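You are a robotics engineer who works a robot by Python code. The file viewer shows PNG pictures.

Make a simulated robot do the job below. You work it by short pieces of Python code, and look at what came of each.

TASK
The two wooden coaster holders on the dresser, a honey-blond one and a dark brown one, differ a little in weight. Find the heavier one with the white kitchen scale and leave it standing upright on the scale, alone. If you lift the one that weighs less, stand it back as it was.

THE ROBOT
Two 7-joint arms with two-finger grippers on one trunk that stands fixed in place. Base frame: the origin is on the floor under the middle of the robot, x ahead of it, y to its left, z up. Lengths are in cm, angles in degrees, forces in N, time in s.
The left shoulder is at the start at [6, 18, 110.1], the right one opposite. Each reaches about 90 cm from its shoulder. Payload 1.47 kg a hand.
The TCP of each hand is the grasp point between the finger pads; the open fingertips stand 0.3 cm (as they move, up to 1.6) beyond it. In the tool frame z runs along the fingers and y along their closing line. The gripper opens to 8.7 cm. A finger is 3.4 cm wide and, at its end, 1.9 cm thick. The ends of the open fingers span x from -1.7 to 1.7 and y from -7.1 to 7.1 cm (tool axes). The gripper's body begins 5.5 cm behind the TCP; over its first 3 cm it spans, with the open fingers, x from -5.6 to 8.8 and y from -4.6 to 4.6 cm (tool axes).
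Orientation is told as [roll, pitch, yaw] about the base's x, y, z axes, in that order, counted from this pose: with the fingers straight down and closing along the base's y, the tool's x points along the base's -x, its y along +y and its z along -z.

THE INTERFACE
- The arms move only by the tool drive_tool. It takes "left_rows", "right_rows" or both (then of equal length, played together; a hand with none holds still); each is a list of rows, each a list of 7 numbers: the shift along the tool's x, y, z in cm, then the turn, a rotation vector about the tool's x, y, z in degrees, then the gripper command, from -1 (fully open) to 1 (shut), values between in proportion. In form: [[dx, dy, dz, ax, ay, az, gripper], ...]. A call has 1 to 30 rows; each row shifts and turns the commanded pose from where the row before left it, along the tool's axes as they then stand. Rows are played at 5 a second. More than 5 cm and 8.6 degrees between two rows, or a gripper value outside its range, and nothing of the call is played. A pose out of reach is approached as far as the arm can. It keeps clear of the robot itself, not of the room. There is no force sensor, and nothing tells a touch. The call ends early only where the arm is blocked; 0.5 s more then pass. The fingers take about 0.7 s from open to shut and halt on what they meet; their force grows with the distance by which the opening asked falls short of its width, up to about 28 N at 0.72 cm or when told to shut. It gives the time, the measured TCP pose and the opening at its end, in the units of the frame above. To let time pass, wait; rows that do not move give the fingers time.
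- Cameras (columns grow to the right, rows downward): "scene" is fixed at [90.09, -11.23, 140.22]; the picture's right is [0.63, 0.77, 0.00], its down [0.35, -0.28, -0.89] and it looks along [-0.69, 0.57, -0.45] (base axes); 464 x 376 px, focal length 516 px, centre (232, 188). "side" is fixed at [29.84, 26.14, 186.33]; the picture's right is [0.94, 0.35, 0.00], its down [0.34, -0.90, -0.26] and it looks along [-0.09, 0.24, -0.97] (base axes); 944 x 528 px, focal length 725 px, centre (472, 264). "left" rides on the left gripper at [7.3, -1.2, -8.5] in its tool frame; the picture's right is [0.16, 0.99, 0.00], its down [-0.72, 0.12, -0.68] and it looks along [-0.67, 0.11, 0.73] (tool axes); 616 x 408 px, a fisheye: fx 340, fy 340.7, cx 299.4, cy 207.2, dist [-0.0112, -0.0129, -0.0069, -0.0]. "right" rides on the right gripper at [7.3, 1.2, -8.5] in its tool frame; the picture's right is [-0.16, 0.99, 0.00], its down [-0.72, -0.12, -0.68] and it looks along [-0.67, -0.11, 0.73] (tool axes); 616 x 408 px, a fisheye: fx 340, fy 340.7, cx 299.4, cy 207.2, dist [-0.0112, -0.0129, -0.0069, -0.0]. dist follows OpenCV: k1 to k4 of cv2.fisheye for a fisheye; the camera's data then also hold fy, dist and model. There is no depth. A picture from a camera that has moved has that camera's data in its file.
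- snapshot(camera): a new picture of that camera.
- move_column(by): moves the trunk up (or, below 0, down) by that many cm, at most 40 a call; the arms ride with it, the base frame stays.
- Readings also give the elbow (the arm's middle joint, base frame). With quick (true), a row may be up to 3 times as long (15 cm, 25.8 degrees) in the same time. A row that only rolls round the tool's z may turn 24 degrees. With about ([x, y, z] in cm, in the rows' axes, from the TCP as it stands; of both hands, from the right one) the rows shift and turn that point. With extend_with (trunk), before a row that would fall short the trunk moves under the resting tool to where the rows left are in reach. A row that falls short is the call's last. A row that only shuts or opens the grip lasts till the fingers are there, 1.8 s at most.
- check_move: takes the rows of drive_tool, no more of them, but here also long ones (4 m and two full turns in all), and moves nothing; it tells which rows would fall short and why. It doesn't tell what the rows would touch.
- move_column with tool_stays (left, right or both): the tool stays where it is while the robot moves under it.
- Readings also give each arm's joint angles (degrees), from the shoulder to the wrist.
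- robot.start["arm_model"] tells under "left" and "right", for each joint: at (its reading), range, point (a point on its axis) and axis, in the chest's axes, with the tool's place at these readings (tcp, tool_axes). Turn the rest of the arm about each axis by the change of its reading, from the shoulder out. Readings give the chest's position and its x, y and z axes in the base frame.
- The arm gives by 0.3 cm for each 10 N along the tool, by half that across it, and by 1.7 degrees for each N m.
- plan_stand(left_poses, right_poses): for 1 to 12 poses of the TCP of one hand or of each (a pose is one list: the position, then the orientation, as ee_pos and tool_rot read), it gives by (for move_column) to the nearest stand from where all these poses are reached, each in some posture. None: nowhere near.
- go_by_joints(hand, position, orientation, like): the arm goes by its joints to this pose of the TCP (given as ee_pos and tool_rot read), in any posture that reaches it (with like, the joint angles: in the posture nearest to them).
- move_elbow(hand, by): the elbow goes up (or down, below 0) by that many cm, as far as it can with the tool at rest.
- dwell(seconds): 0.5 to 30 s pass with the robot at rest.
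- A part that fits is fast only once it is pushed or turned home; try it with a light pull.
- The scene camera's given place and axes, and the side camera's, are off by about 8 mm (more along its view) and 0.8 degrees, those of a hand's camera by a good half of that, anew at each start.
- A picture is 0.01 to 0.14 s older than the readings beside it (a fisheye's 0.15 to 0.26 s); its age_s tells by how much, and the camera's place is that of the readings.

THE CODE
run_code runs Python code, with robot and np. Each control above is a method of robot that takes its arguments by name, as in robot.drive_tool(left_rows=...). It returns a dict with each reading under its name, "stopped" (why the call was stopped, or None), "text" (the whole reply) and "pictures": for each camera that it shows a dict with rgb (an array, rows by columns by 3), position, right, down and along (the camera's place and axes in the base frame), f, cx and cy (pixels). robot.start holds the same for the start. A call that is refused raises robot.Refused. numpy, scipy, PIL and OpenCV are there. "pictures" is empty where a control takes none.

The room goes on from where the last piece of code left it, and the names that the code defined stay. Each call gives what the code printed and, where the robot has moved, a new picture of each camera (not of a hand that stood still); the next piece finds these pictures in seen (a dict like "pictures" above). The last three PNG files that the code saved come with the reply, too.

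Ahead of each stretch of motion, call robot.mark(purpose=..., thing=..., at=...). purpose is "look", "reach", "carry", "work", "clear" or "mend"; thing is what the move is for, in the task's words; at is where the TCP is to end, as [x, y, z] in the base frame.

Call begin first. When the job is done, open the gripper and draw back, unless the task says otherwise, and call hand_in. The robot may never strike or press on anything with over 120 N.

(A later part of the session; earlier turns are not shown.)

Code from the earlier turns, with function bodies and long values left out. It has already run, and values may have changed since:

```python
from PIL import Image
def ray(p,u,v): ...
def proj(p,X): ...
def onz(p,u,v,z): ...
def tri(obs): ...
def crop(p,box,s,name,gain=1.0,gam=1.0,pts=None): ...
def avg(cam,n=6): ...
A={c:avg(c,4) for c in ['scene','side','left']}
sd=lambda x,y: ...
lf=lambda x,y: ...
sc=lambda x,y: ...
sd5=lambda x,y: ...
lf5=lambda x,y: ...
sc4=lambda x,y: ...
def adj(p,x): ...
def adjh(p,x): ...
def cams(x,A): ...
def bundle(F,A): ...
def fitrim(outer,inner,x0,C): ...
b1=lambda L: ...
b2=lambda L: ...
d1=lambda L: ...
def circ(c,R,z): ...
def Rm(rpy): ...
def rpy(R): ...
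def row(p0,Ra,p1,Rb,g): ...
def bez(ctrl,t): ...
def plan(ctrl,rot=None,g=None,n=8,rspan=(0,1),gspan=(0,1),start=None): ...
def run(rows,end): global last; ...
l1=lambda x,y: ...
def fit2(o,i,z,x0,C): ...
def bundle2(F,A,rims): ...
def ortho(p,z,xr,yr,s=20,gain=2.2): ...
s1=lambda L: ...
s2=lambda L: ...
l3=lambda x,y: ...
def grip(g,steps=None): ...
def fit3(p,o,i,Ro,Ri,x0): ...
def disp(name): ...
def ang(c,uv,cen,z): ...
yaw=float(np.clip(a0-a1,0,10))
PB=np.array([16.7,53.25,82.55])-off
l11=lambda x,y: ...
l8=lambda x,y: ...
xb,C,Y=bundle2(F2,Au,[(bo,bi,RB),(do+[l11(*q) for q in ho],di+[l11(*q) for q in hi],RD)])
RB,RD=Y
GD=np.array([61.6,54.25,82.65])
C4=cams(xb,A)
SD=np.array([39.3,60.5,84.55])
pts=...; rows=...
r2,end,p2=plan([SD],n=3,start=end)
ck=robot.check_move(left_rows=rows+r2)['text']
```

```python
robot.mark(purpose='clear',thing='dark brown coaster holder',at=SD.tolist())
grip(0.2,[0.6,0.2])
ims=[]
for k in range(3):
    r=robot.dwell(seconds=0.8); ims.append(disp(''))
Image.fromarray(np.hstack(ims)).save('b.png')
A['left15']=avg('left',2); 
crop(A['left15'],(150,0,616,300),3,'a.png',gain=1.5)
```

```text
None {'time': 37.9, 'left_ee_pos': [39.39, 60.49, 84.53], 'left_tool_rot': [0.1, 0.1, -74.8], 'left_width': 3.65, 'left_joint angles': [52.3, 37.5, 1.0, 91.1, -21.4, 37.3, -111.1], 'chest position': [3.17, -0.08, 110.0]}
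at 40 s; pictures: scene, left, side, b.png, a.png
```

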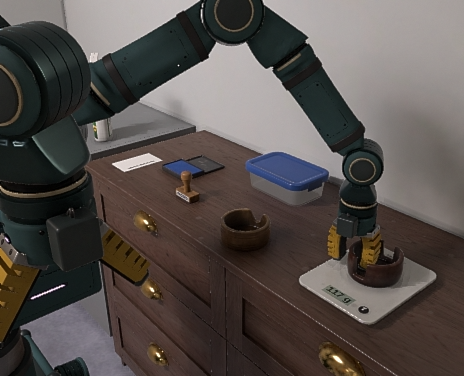

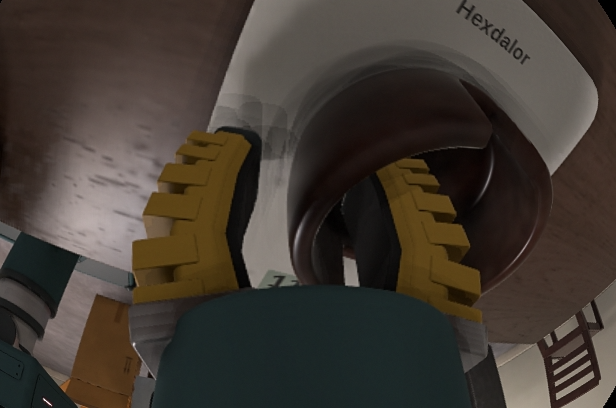

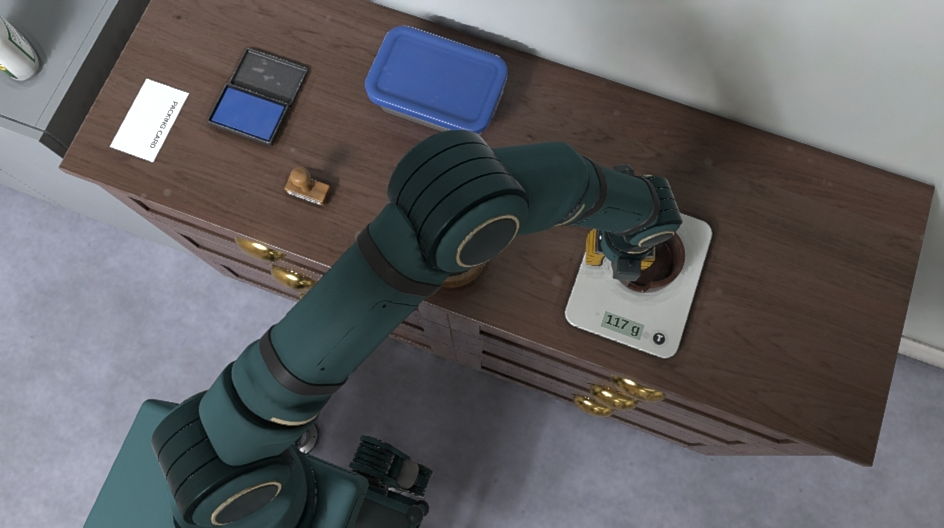

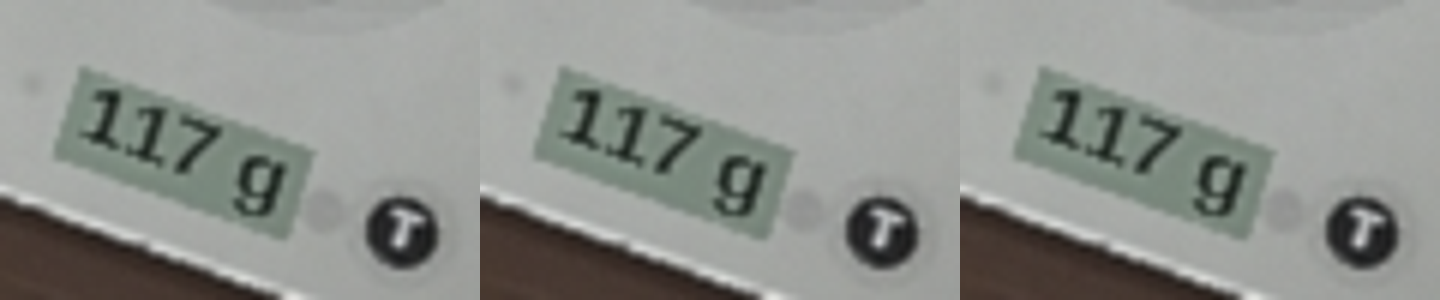

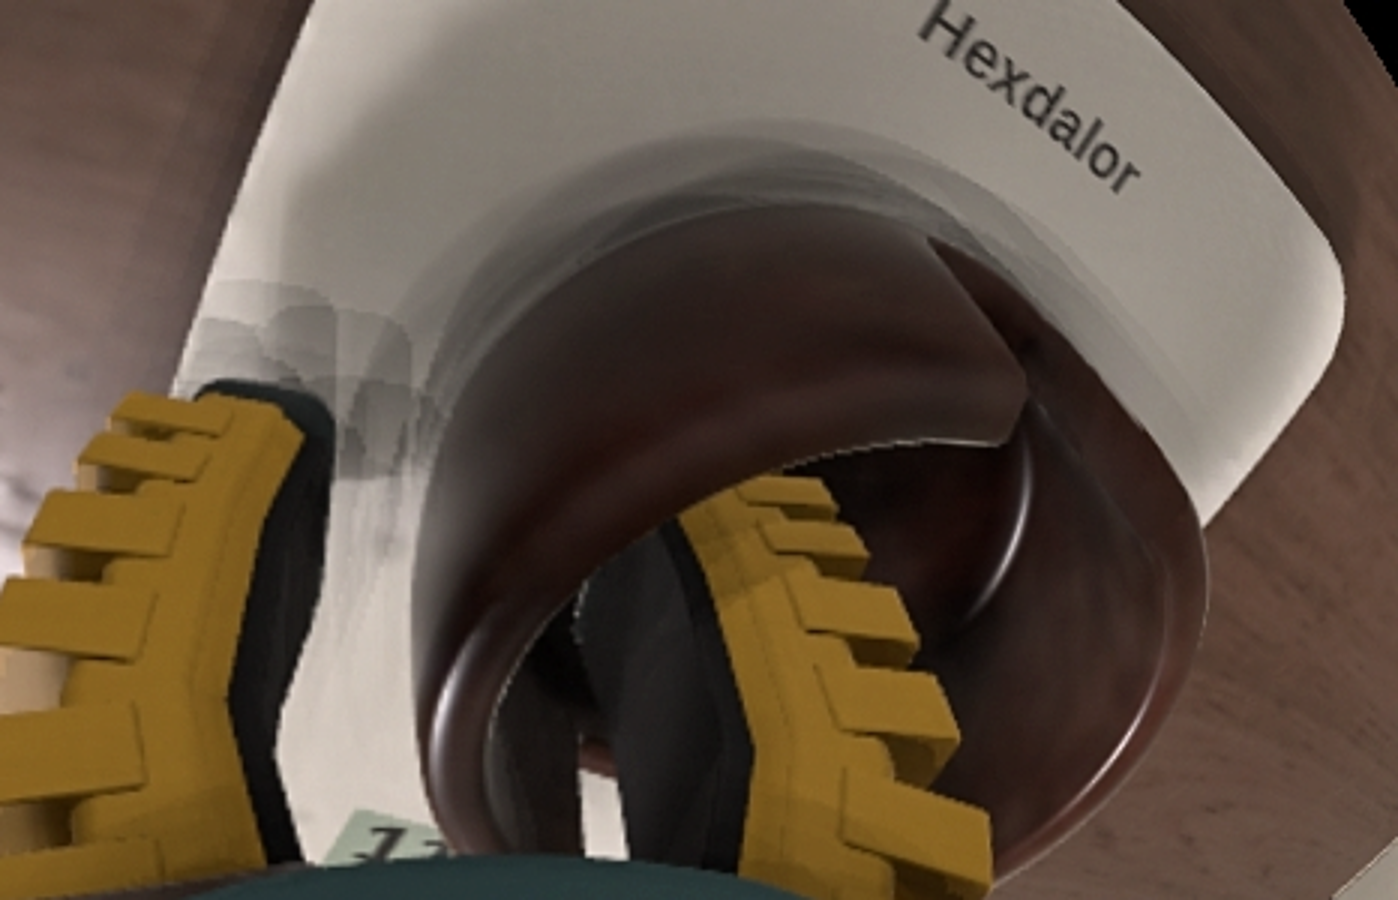

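```python
robot.mark(purpose='reach',thing='dark brown coaster holder',at=SD.tolist())
r=grip(1.0,[0.6,1.0])
p=robot.snapshot(camera='left')['pictures']['left']; crop(p,(150,0,616,300),2,'b.png',gain=1.5)
dd=np.abs(p['rgb'][60:280,290:560].astype(float)-A['left14']['rgb'][60:280,290:560]).mean(); print('diff to earlier grip',dd)
PD=GD+[-0.25,0.0,0.03]
rows,end,pts=plan([[SD[0],SD[1],91],[SD[0],SD[1],92],[50,57.5,91.5],[PD[0],PD[1],92],[PD[0],PD[1],90],[PD[0],PD[1],84.2]],n=15)
r2,end,p2=plan([PD],n=3,start=end); print(pts.round(1))
ck=robot.check_move(left_rows=rows+r2)['text']; print(ck)
if 'every row is in reach' in ck and dd<6 and r['left_width']<0.8:
    robot.mark(purpose='carry',thing='dark brown coaster holder',at=PD.tolist())
    run(rows+r2,end)
    A['left16']=avg('left',2)
    crop(A['left16'],(150,0,616,300),3,'a.png',gain=2.5)
```

```text
None {'time': 41.5, 'left_ee_pos': [39.37, 60.41, 84.59], 'left_tool_rot': [0.1, 0.0, -74.9], 'left_width': 0.27, 'left_joint angles': [52.3, 37.3, 1.0, 91.1, -21.4, 37.4, -111.1], 'chest position': [3.15, -0.1, 110.01]}
diff to earlier grip 4.198625140291807
max step 2.9 0.0
max step 0.68 0.0
[[39.3 60.5 85.4]
 [39.4 60.5 86.8]
 [39.8 60.4 88.5]
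 [41.2 60.  90.1]
 [43.5 59.3 90.9]
 [46.1 58.6 91.2]
 [48.9 57.8 91.3]
 [51.7 57.  91.3]
 [54.4 56.2 91. ]
 [57.  55.5 90.6]
 [59.3 54.8 89.7]
 [60.8 54.4 88.2]
 [61.3 54.3 86.4]
 [61.3 54.3 85. ]
 [61.4 54.2 84.2]]
every row is in reach
None {'time': 45.4, 'left_ee_pos': [61.36, 54.17, 82.73], 'left_tool_rot': [0.2, 0.0, -74.9], 'left_width': 0.19, 'left_joint angles': [34.6, 61.8, 2.3, 50.1, -21.9, 58.4, -98.6], 'chest position': [3.13, -0.12, 110.01]}
at 45 s; pictures: scene, left, side, b.png, a.png
```

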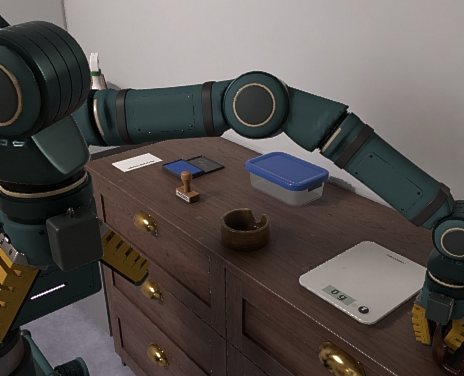

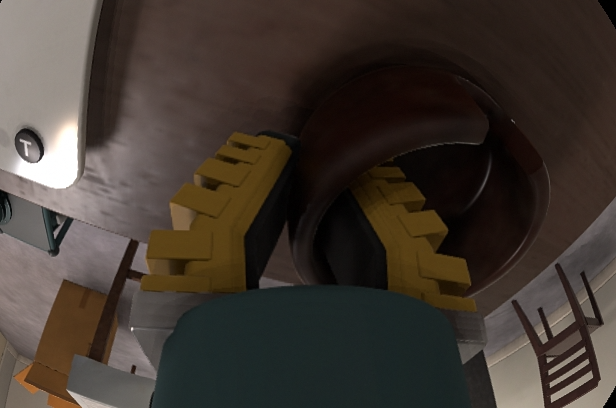

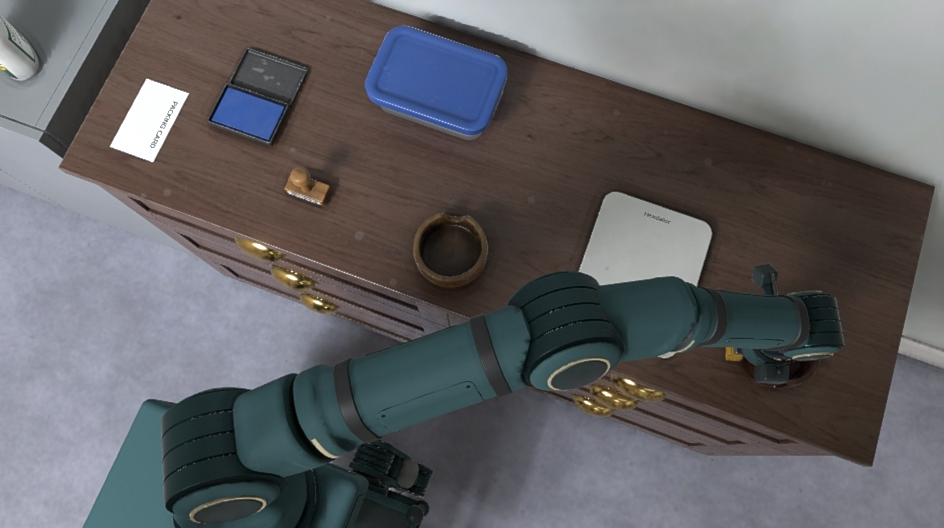

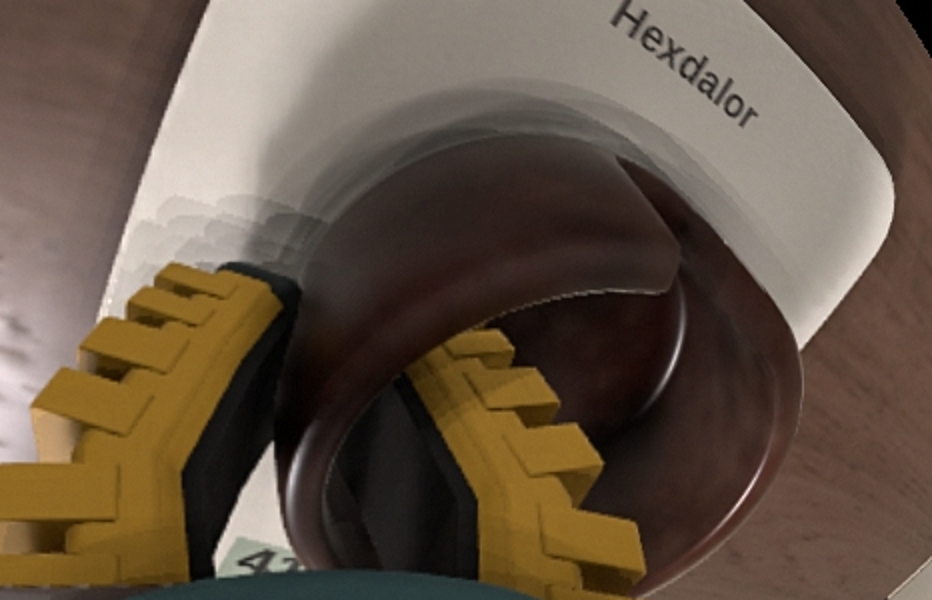

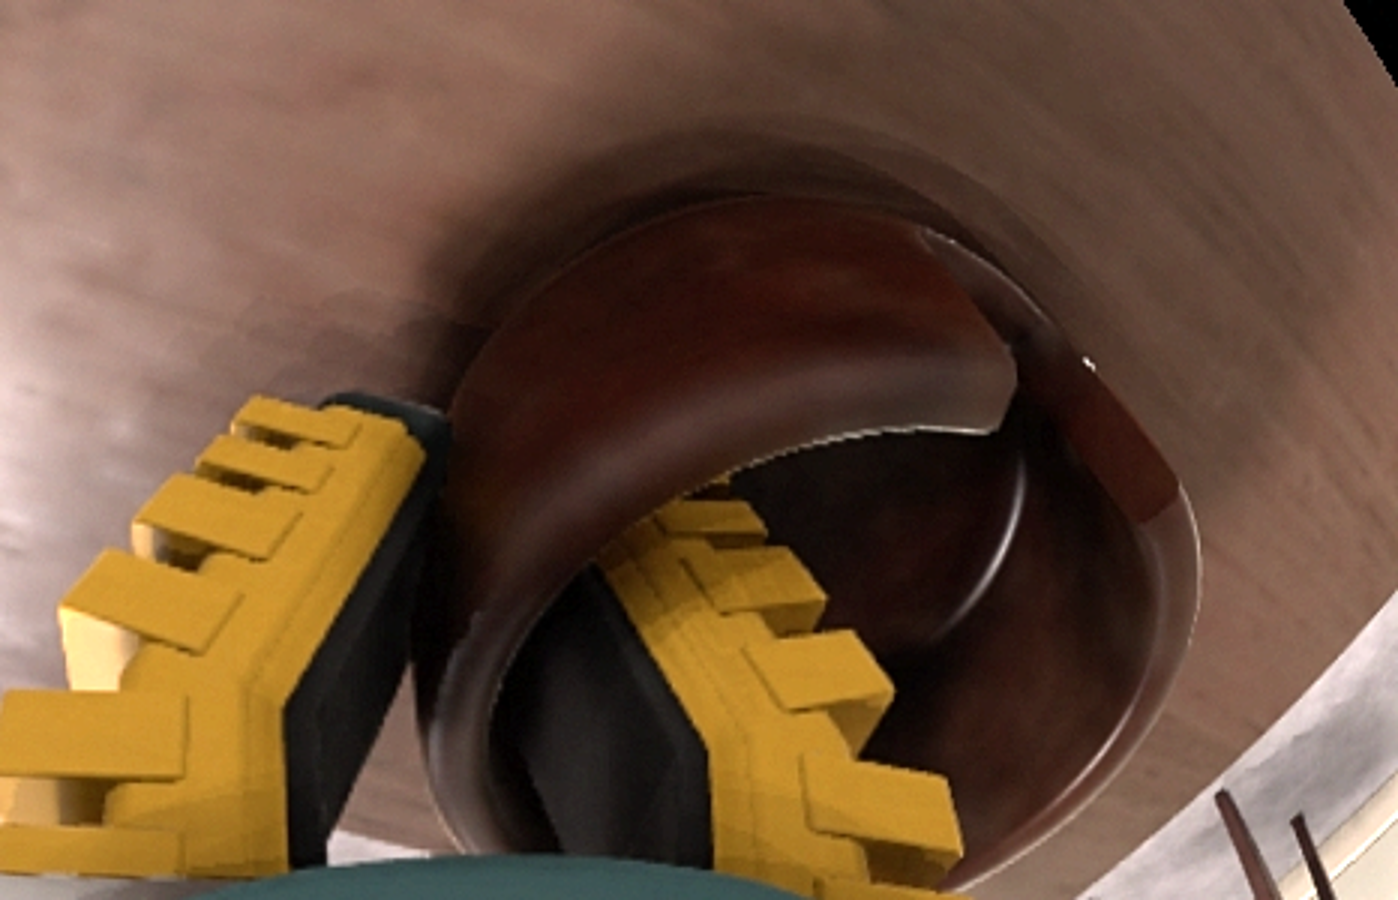

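```python
robot.mark(purpose='clear',thing='dark brown coaster holder',at=[PD[0],PD[1],88])
grip(0.2,[0.6,0.2])
rows,end,pts=plan([[PD[0],PD[1],92],[PD[0],PD[1],94],[PD[0]-2,PD[1],94],[28,50,94],[PB[0],PB[1],93],[PB[0],PB[1],88.5]],rot=[0,0,yaw],n=18,rspan=(.22,.92))
print(pts.round(1))
ck=robot.check_move(left_rows=rows)['text']; print(ck)
if 'every row is in reach' in ck:
    robot.mark(purpose='reach',thing='honey-blond coaster holder',at=PB.round(1).tolist())
    run(rows,end)
    A['left17']=avg('left',2); C4=cams(xb,A)
    e=fit3(C4['left10'],[(420,740),(440,840),(1175,408),(1228,490),(1244,580),(1020,890),(1000,355)],[(490,770),(515,685),(610,580),(740,490),(980,430),(1110,460),(1180,540),(1198,630)],5.4,4.56,[16.5,53,84,0,0])
    crop(A['left17'],(150,0,616,300),3,'a.png',gain=2,pts=proj(C4['left17'],np.r_[circ(e,5.4,e[2]),circ(e,4.56,e[2])]))
    a=np.hstack([A['side']['rgb'][300:400,730:830],avg('side',2)['rgb'][300:400,730:830]])
    Image.fromarray(np.clip(a*2.6,0,255).astype(np.uint8)).resize((1200,600),Image.BICUBIC).save('b.png')
```

```text
None {'time': 46.8, 'left_ee_pos': [61.37, 54.32, 82.53], 'left_tool_rot': [0.1, 0.0, -74.9], 'left_width': 3.66, 'left_joint angles': [34.6, 62.0, 2.3, 50.1, -21.9, 58.1, -98.6], 'chest position': [3.17, -0.08, 110.0]}
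max step 4.12 6.75
[[61.3 54.2 83.8]
 [61.3 54.2 85.6]
 [61.2 54.2 87.9]
 [60.4 54.1 90.6]
 [57.6 53.8 92.4]
 [54.1 53.4 93.1]
 [50.3 52.9 93.4]
 [46.3 52.4 93.5]
 [42.2 51.8 93.5]
 [38.1 51.3 93.4]
 [34.1 50.7 93.2]
 [30.3 50.2 92.9]
 [26.7 49.7 92.6]
 [23.5 49.2 92.1]
 [20.7 48.8 91.5]
 [18.5 48.5 90.7]
 [17.2 48.3 89.6]
 [16.9 48.2 88.5]]
every row is in reach
None {'time': 50.9, 'left_ee_pos': [16.92, 48.13, 88.46], 'left_tool_rot': [0.1, -0.1, 10.1], 'left_width': 3.66, 'left_joint angles': [48.7, 11.9, -22.2, 138.1, -11.0, 12.1, -49.3], 'chest position': [3.16, -0.09, 110.0]}
[ 1.652e+01  5.331e+01  8.422e+01 -5.100e-01 -1.000e-02] 0.039
at 51 s; pictures: scene, left, side, a.png, b.png
```

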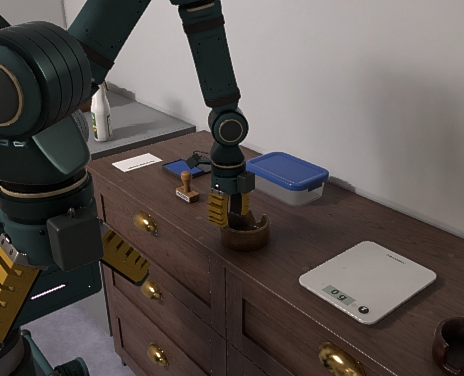

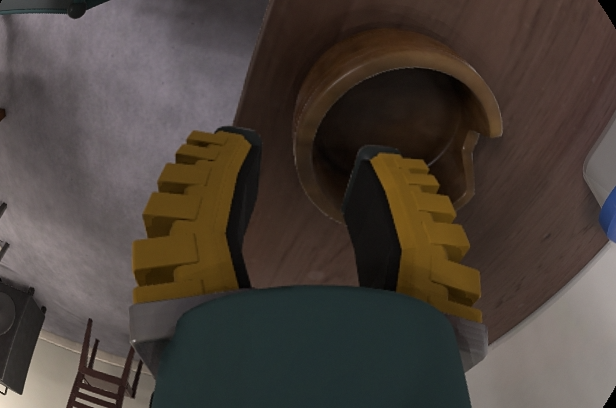

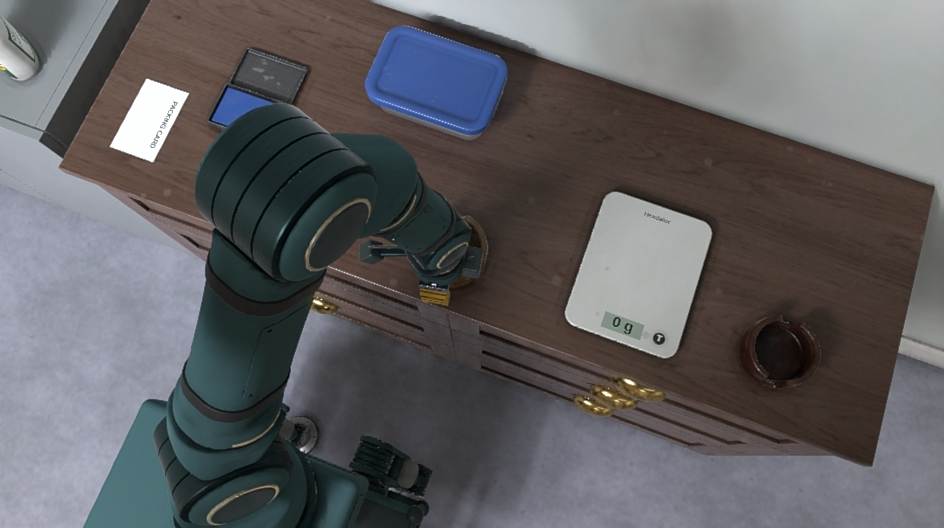

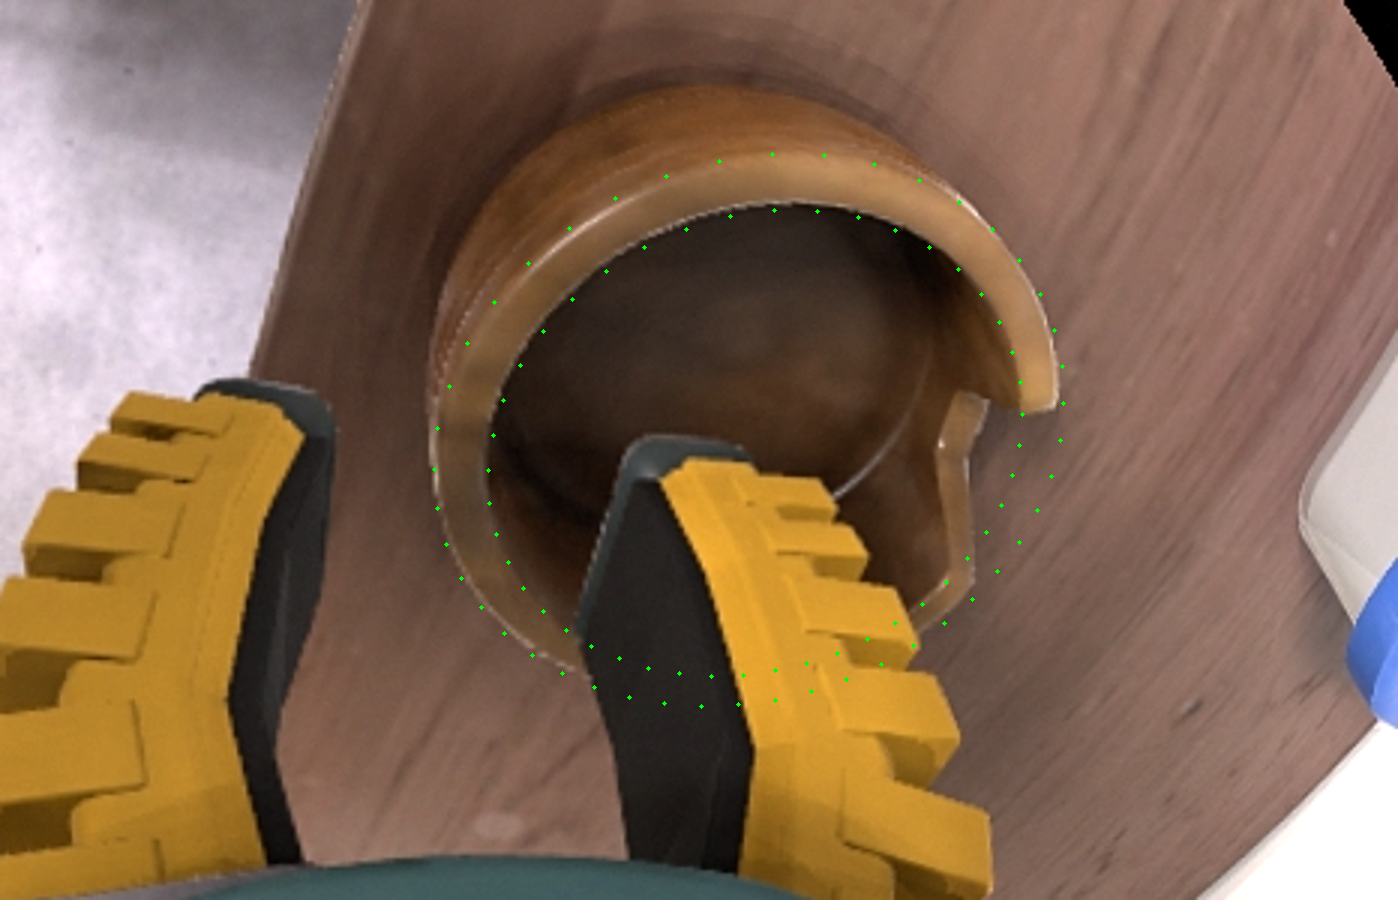

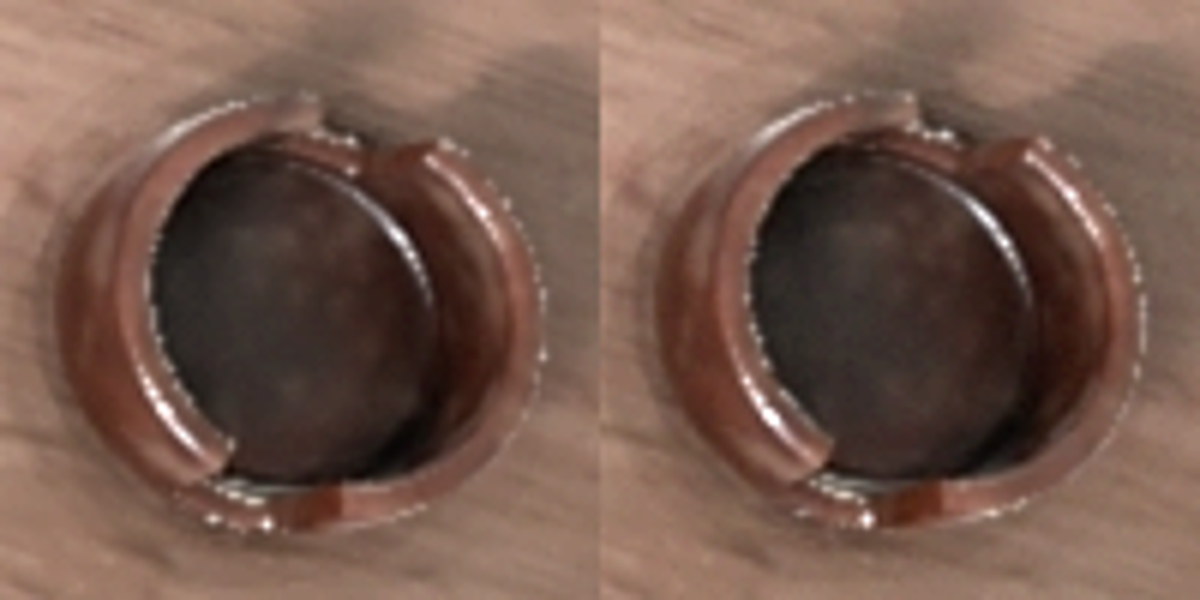

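```python
robot.mark(purpose='reach',thing='honey-blond coaster holder',at=PB.round(1).tolist())
rows,end,pts=plan([PB],n=5)
run(rows,end)
p=robot.snapshot(camera='left')['pictures']['left']; crop(p,(150,0,616,300),2,'b.png',gain=2)
dd=np.abs(p['rgb'][70:140,380:540].astype(float)-A['left10']['rgb'][70:140,380:540]).mean(); print('diff',dd)
if dd<7:
    grip(1.0,[0.6,1.0])
    A['left18']=avg('left',2); crop(A['left18'],(150,0,616,300),3,'a.png',gain=2)
```

```text
max step 1.62 0.0
None {'time': 52.3, 'left_ee_pos': [16.91, 48.18, 82.46], 'left_tool_rot': [0.1, -0.1, 10.1], 'left_width': 3.66, 'left_joint angles': [56.2, 22.8, -16.3, 136.3, -8.4, 2.6, -51.9], 'chest position': [3.17, -0.09, 110.0]}
diff 2.8445535714285715
None {'time': 53.4, 'left_ee_pos': [16.95, 48.03, 82.58], 'left_tool_rot': [0.2, -0.1, 10.1], 'left_width': 0.37, 'left_joint angles': [56.0, 22.6, -16.4, 136.4, -8.4, 2.7, -51.9], 'chest position': [3.16, -0.1, 110.01]}
at 53 s; pictures: scene, left, side, b.png, a.png
```

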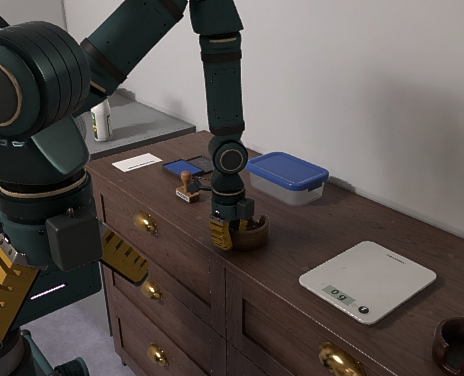

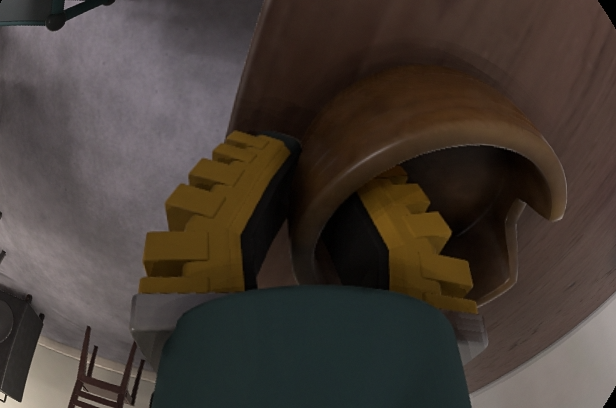

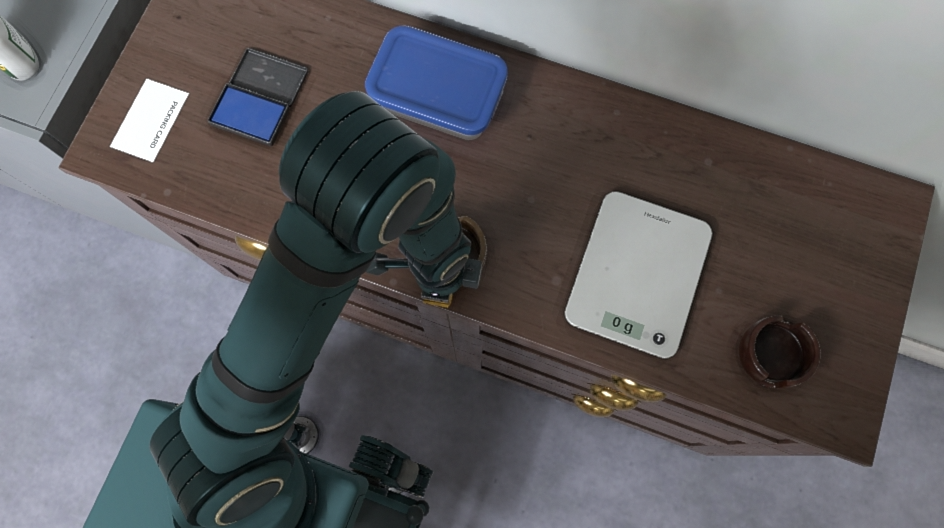

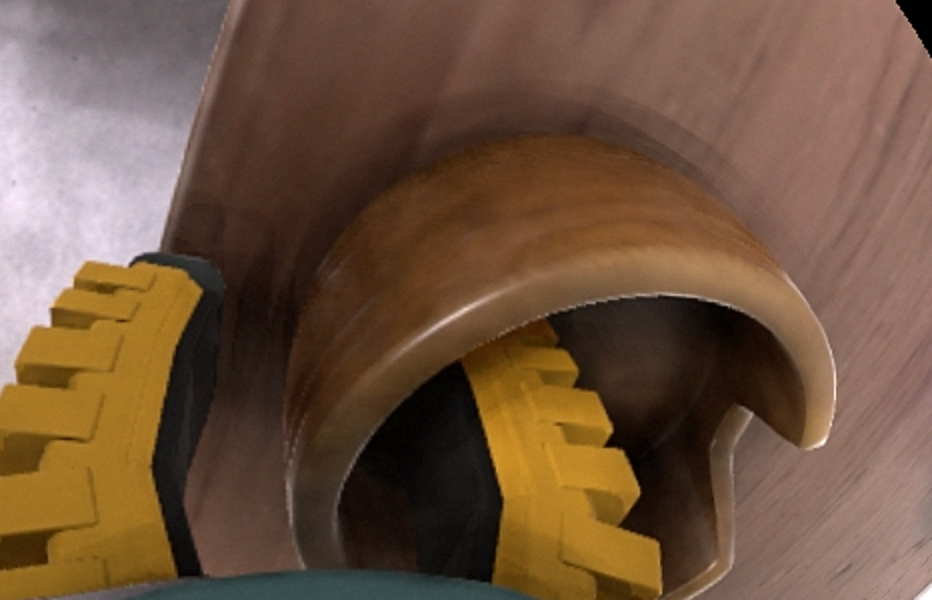

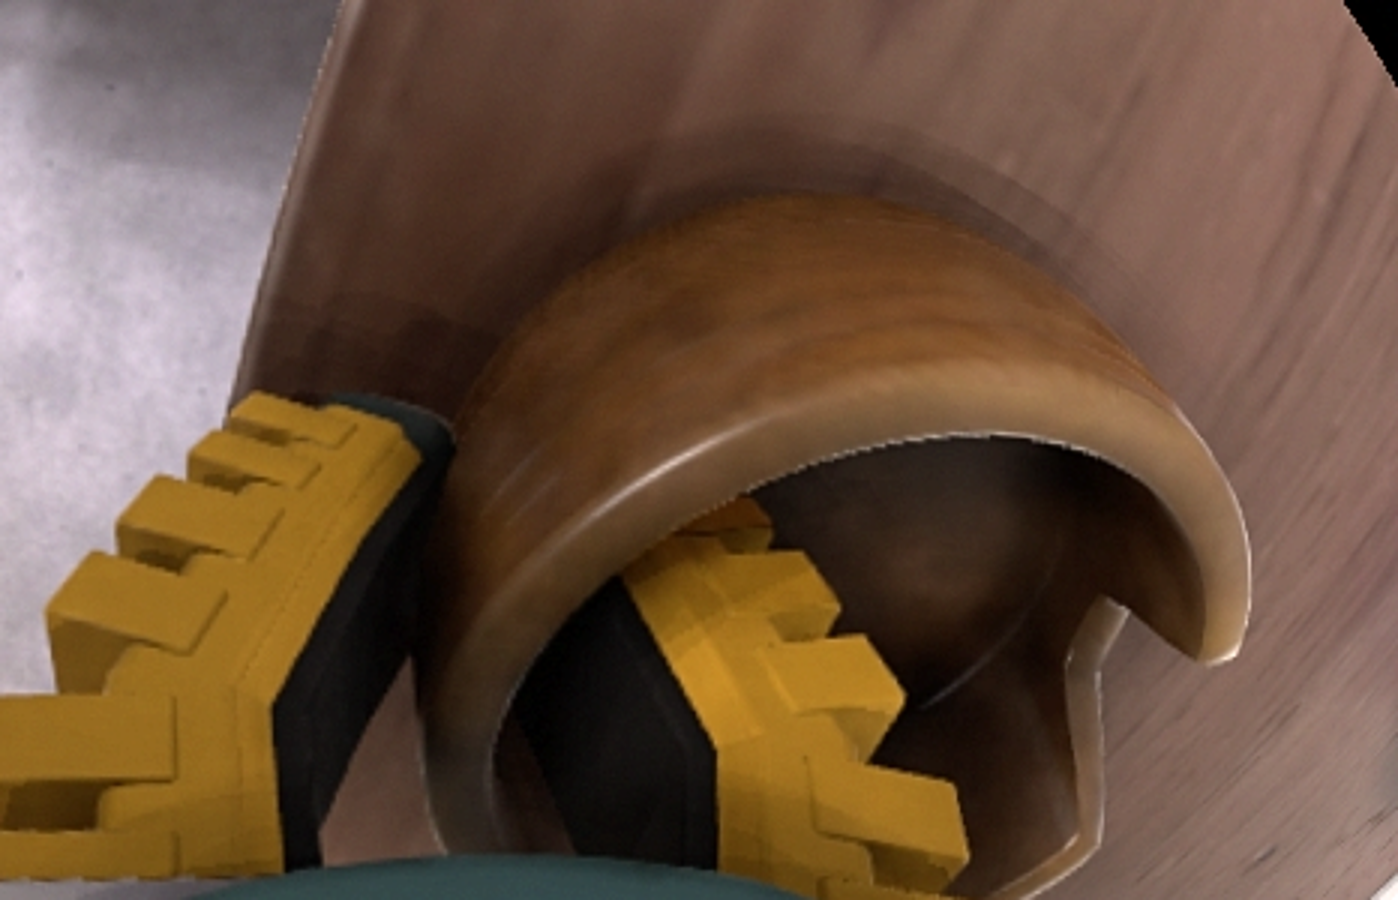

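```python
SF=np.array([44.3,56.0,84.47])
robot.mark(purpose='carry',thing='honey-blond coaster holder',at=SF.tolist())
rows,end,pts=plan([[PB[0],PB[1],90],[PB[0],PB[1],92],[30,52,91.5],[SF[0],SF[1],92],[SF[0],SF[1],90],[SF[0],SF[1],86.0]],n=15)
r2,end,p2=plan([SF],n=3,start=end); print(pts.round(1))
run(rows+r2,end)
A['left19']=avg('left',2); crop(A['left19'],(150,0,616,300),3,'a.png',gain=1.4)
```

```text
max step 3.36 0.0
max step 0.68 0.0
[[16.9 48.2 83.5]
 [16.9 48.2 85.1]
 [17.4 48.3 87.2]
 [19.  48.8 89.1]
 [21.5 49.5 90.3]
 [24.5 50.4 90.8]
 [27.7 51.3 91.1]
 [30.9 52.2 91.2]
 [34.1 53.1 91.2]
 [37.1 54.  90.9]
 [39.9 54.8 90.5]
 [42.3 55.4 89.8]
 [43.9 55.9 88.5]
 [44.3 56.  87. ]
 [44.3 56.  86. ]]
None {'time': 57.4, 'left_ee_pos': [44.38, 55.95, 84.48], 'left_tool_rot': [0.1, 0.0, 10.0], 'left_width': 0.07, 'left_joint angles': [33.1, 40.2, -16.7, 91.1, -6.0, 35.7, -30.2], 'chest position': [3.16, -0.09, 110.01]}
at 57 s; pictures: scene, left, side, a.png
```

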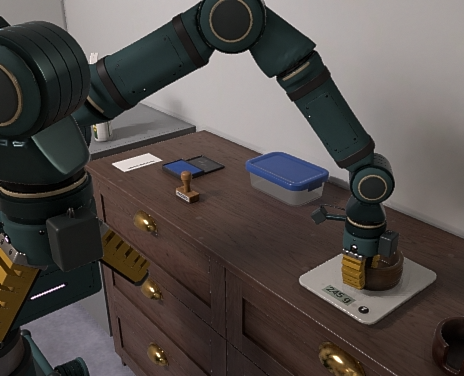

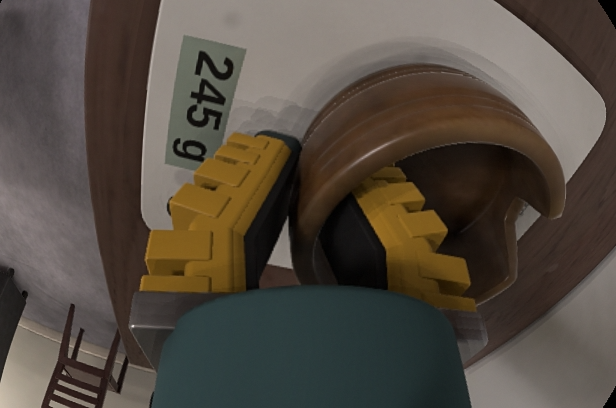

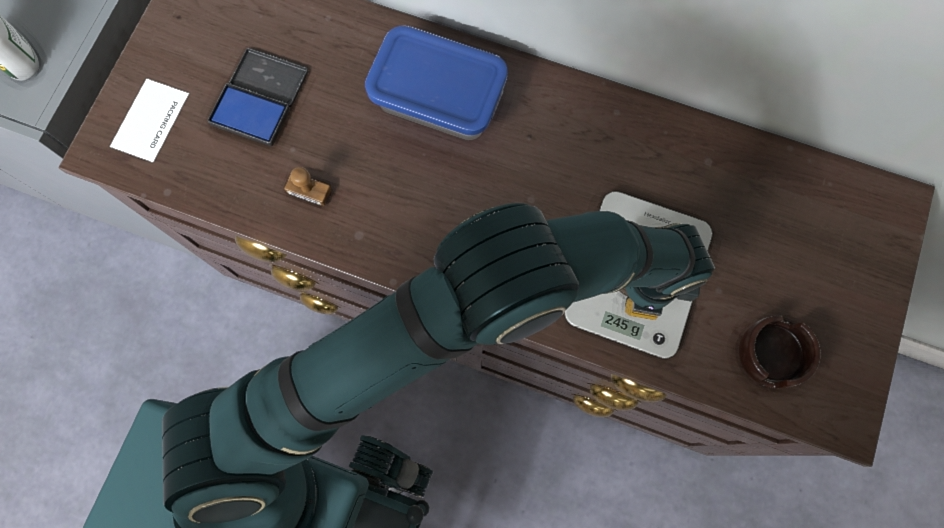

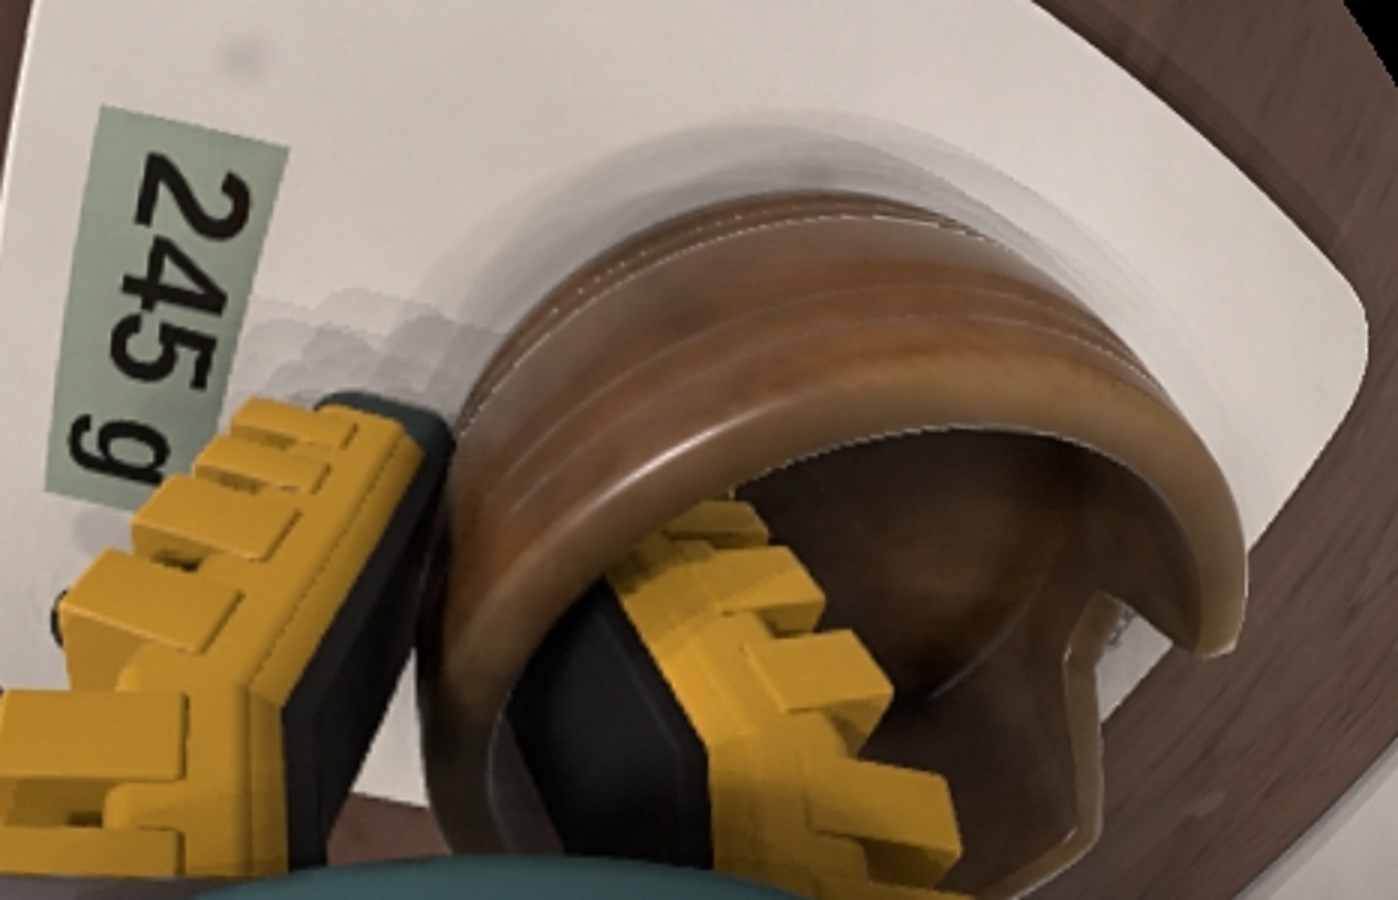

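```python
robot.mark(purpose='clear',thing='honey-blond coaster holder',at=[30,54,103])
grip(0.2,[0.6,0.2])
rows,end,pts=plan([[SF[0],SF[1],94],[SF[0],SF[1],99],[30,54,103]],g=-1,n=10,gspan=(.4,.9)); print(pts.round(1))
run(rows,end)
robot.dwell(seconds=2.0)
Z={c:avg(c,2) for c in('side','scene','left')}
crop(Z['side'],(540,170,850,410),4,'a.png',gain=1.3)
crop(Z['scene'],(280,210,464,376),5,'b.png',gain=1.3)
```

```text
None {'time': 58.8, 'left_ee_pos': [44.51, 56.0, 84.37], 'left_tool_rot': [0.1, 0.0, 10.0], 'left_width': 3.65, 'left_joint angles': [33.1, 40.3, -16.8, 91.2, -6.0, 35.6, -30.2], 'chest position': [3.17, -0.08, 110.0]}
max step 3.59 0.0
[[ 44.3  56.   85.7]
 [ 44.3  56.   87.9]
 [ 44.1  56.   90.7]
 [ 43.4  55.9  94. ]
 [ 41.6  55.6  97.1]
 [ 38.8  55.2  99.4]
 [ 35.9  54.8 101. ]
 [ 33.2  54.4 102. ]
 [ 31.2  54.2 102.7]
 [ 30.   54.  103. ]]
None {'time': 61.3, 'left_ee_pos': [29.98, 54.08, 102.83], 'left_tool_rot': [0.0, -0.1, 10.0], 'left_width': 8.72, 'left_joint angles': [30.1, 5.1, -22.4, 113.0, -13.9, 47.1, -34.0], 'chest position': [3.17, -0.08, 110.0]}
at 63 s; pictures: scene, left, side, a.png, b.png
```

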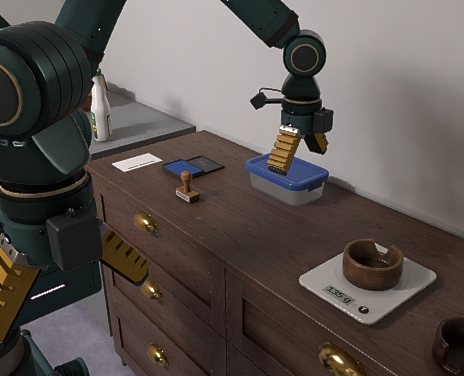

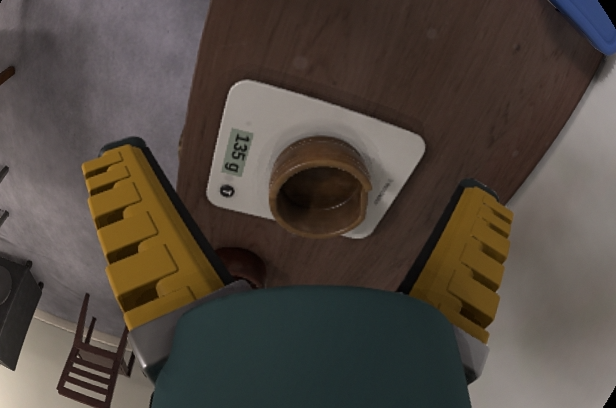

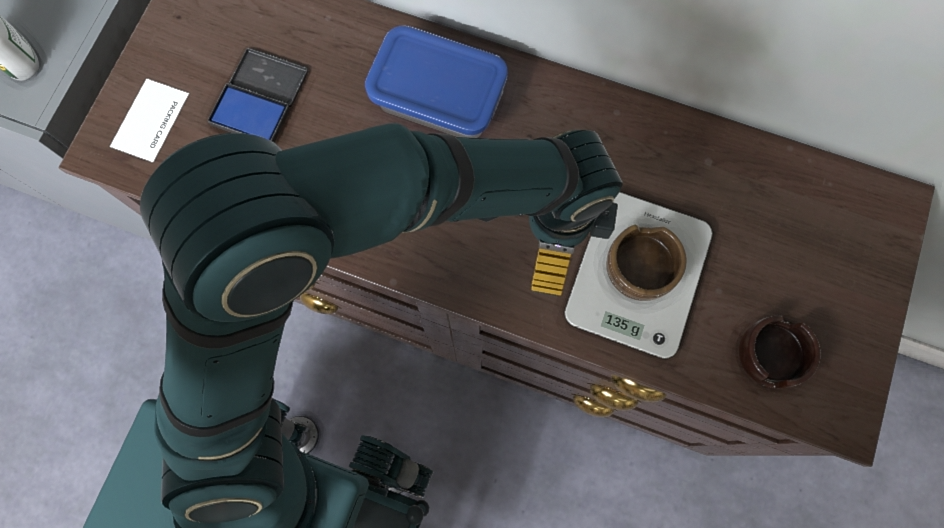

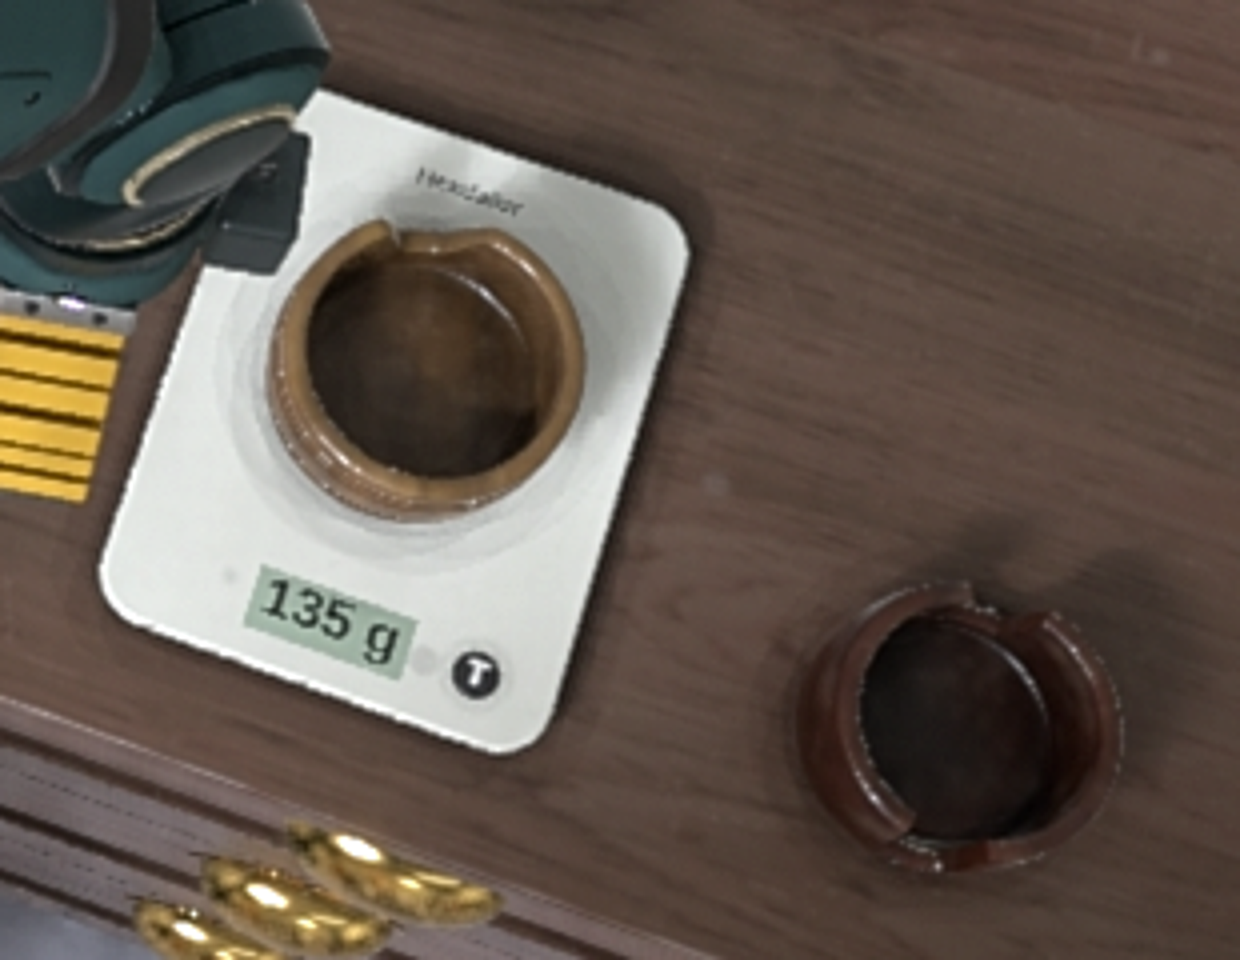

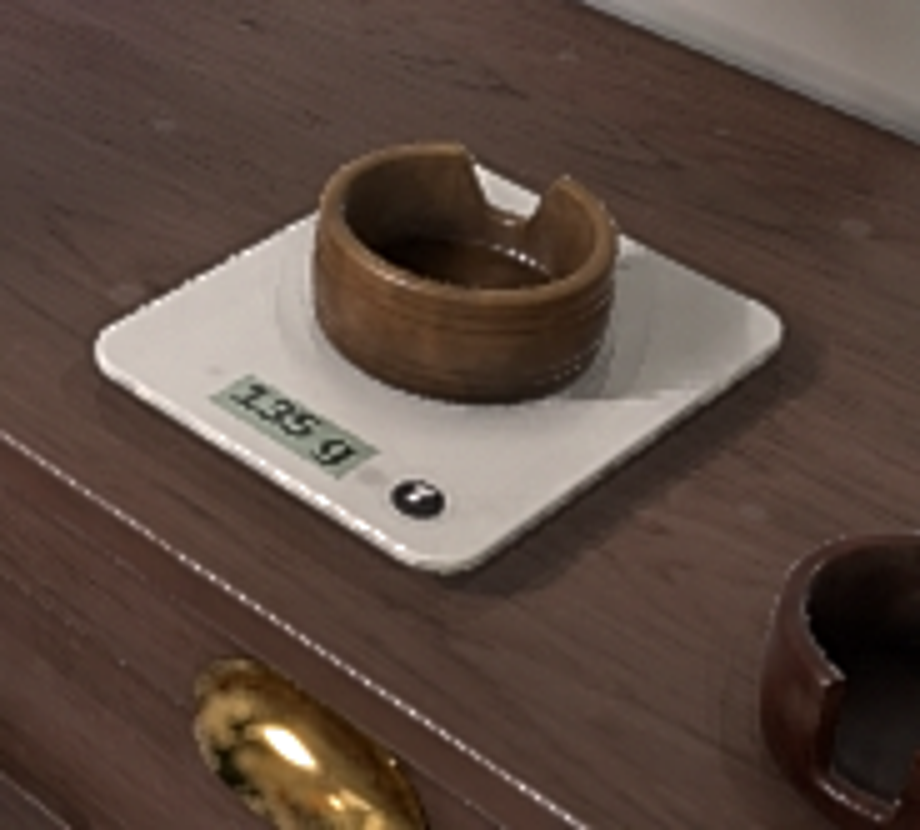

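Request:
hand_in()

```text
Handed in.
```

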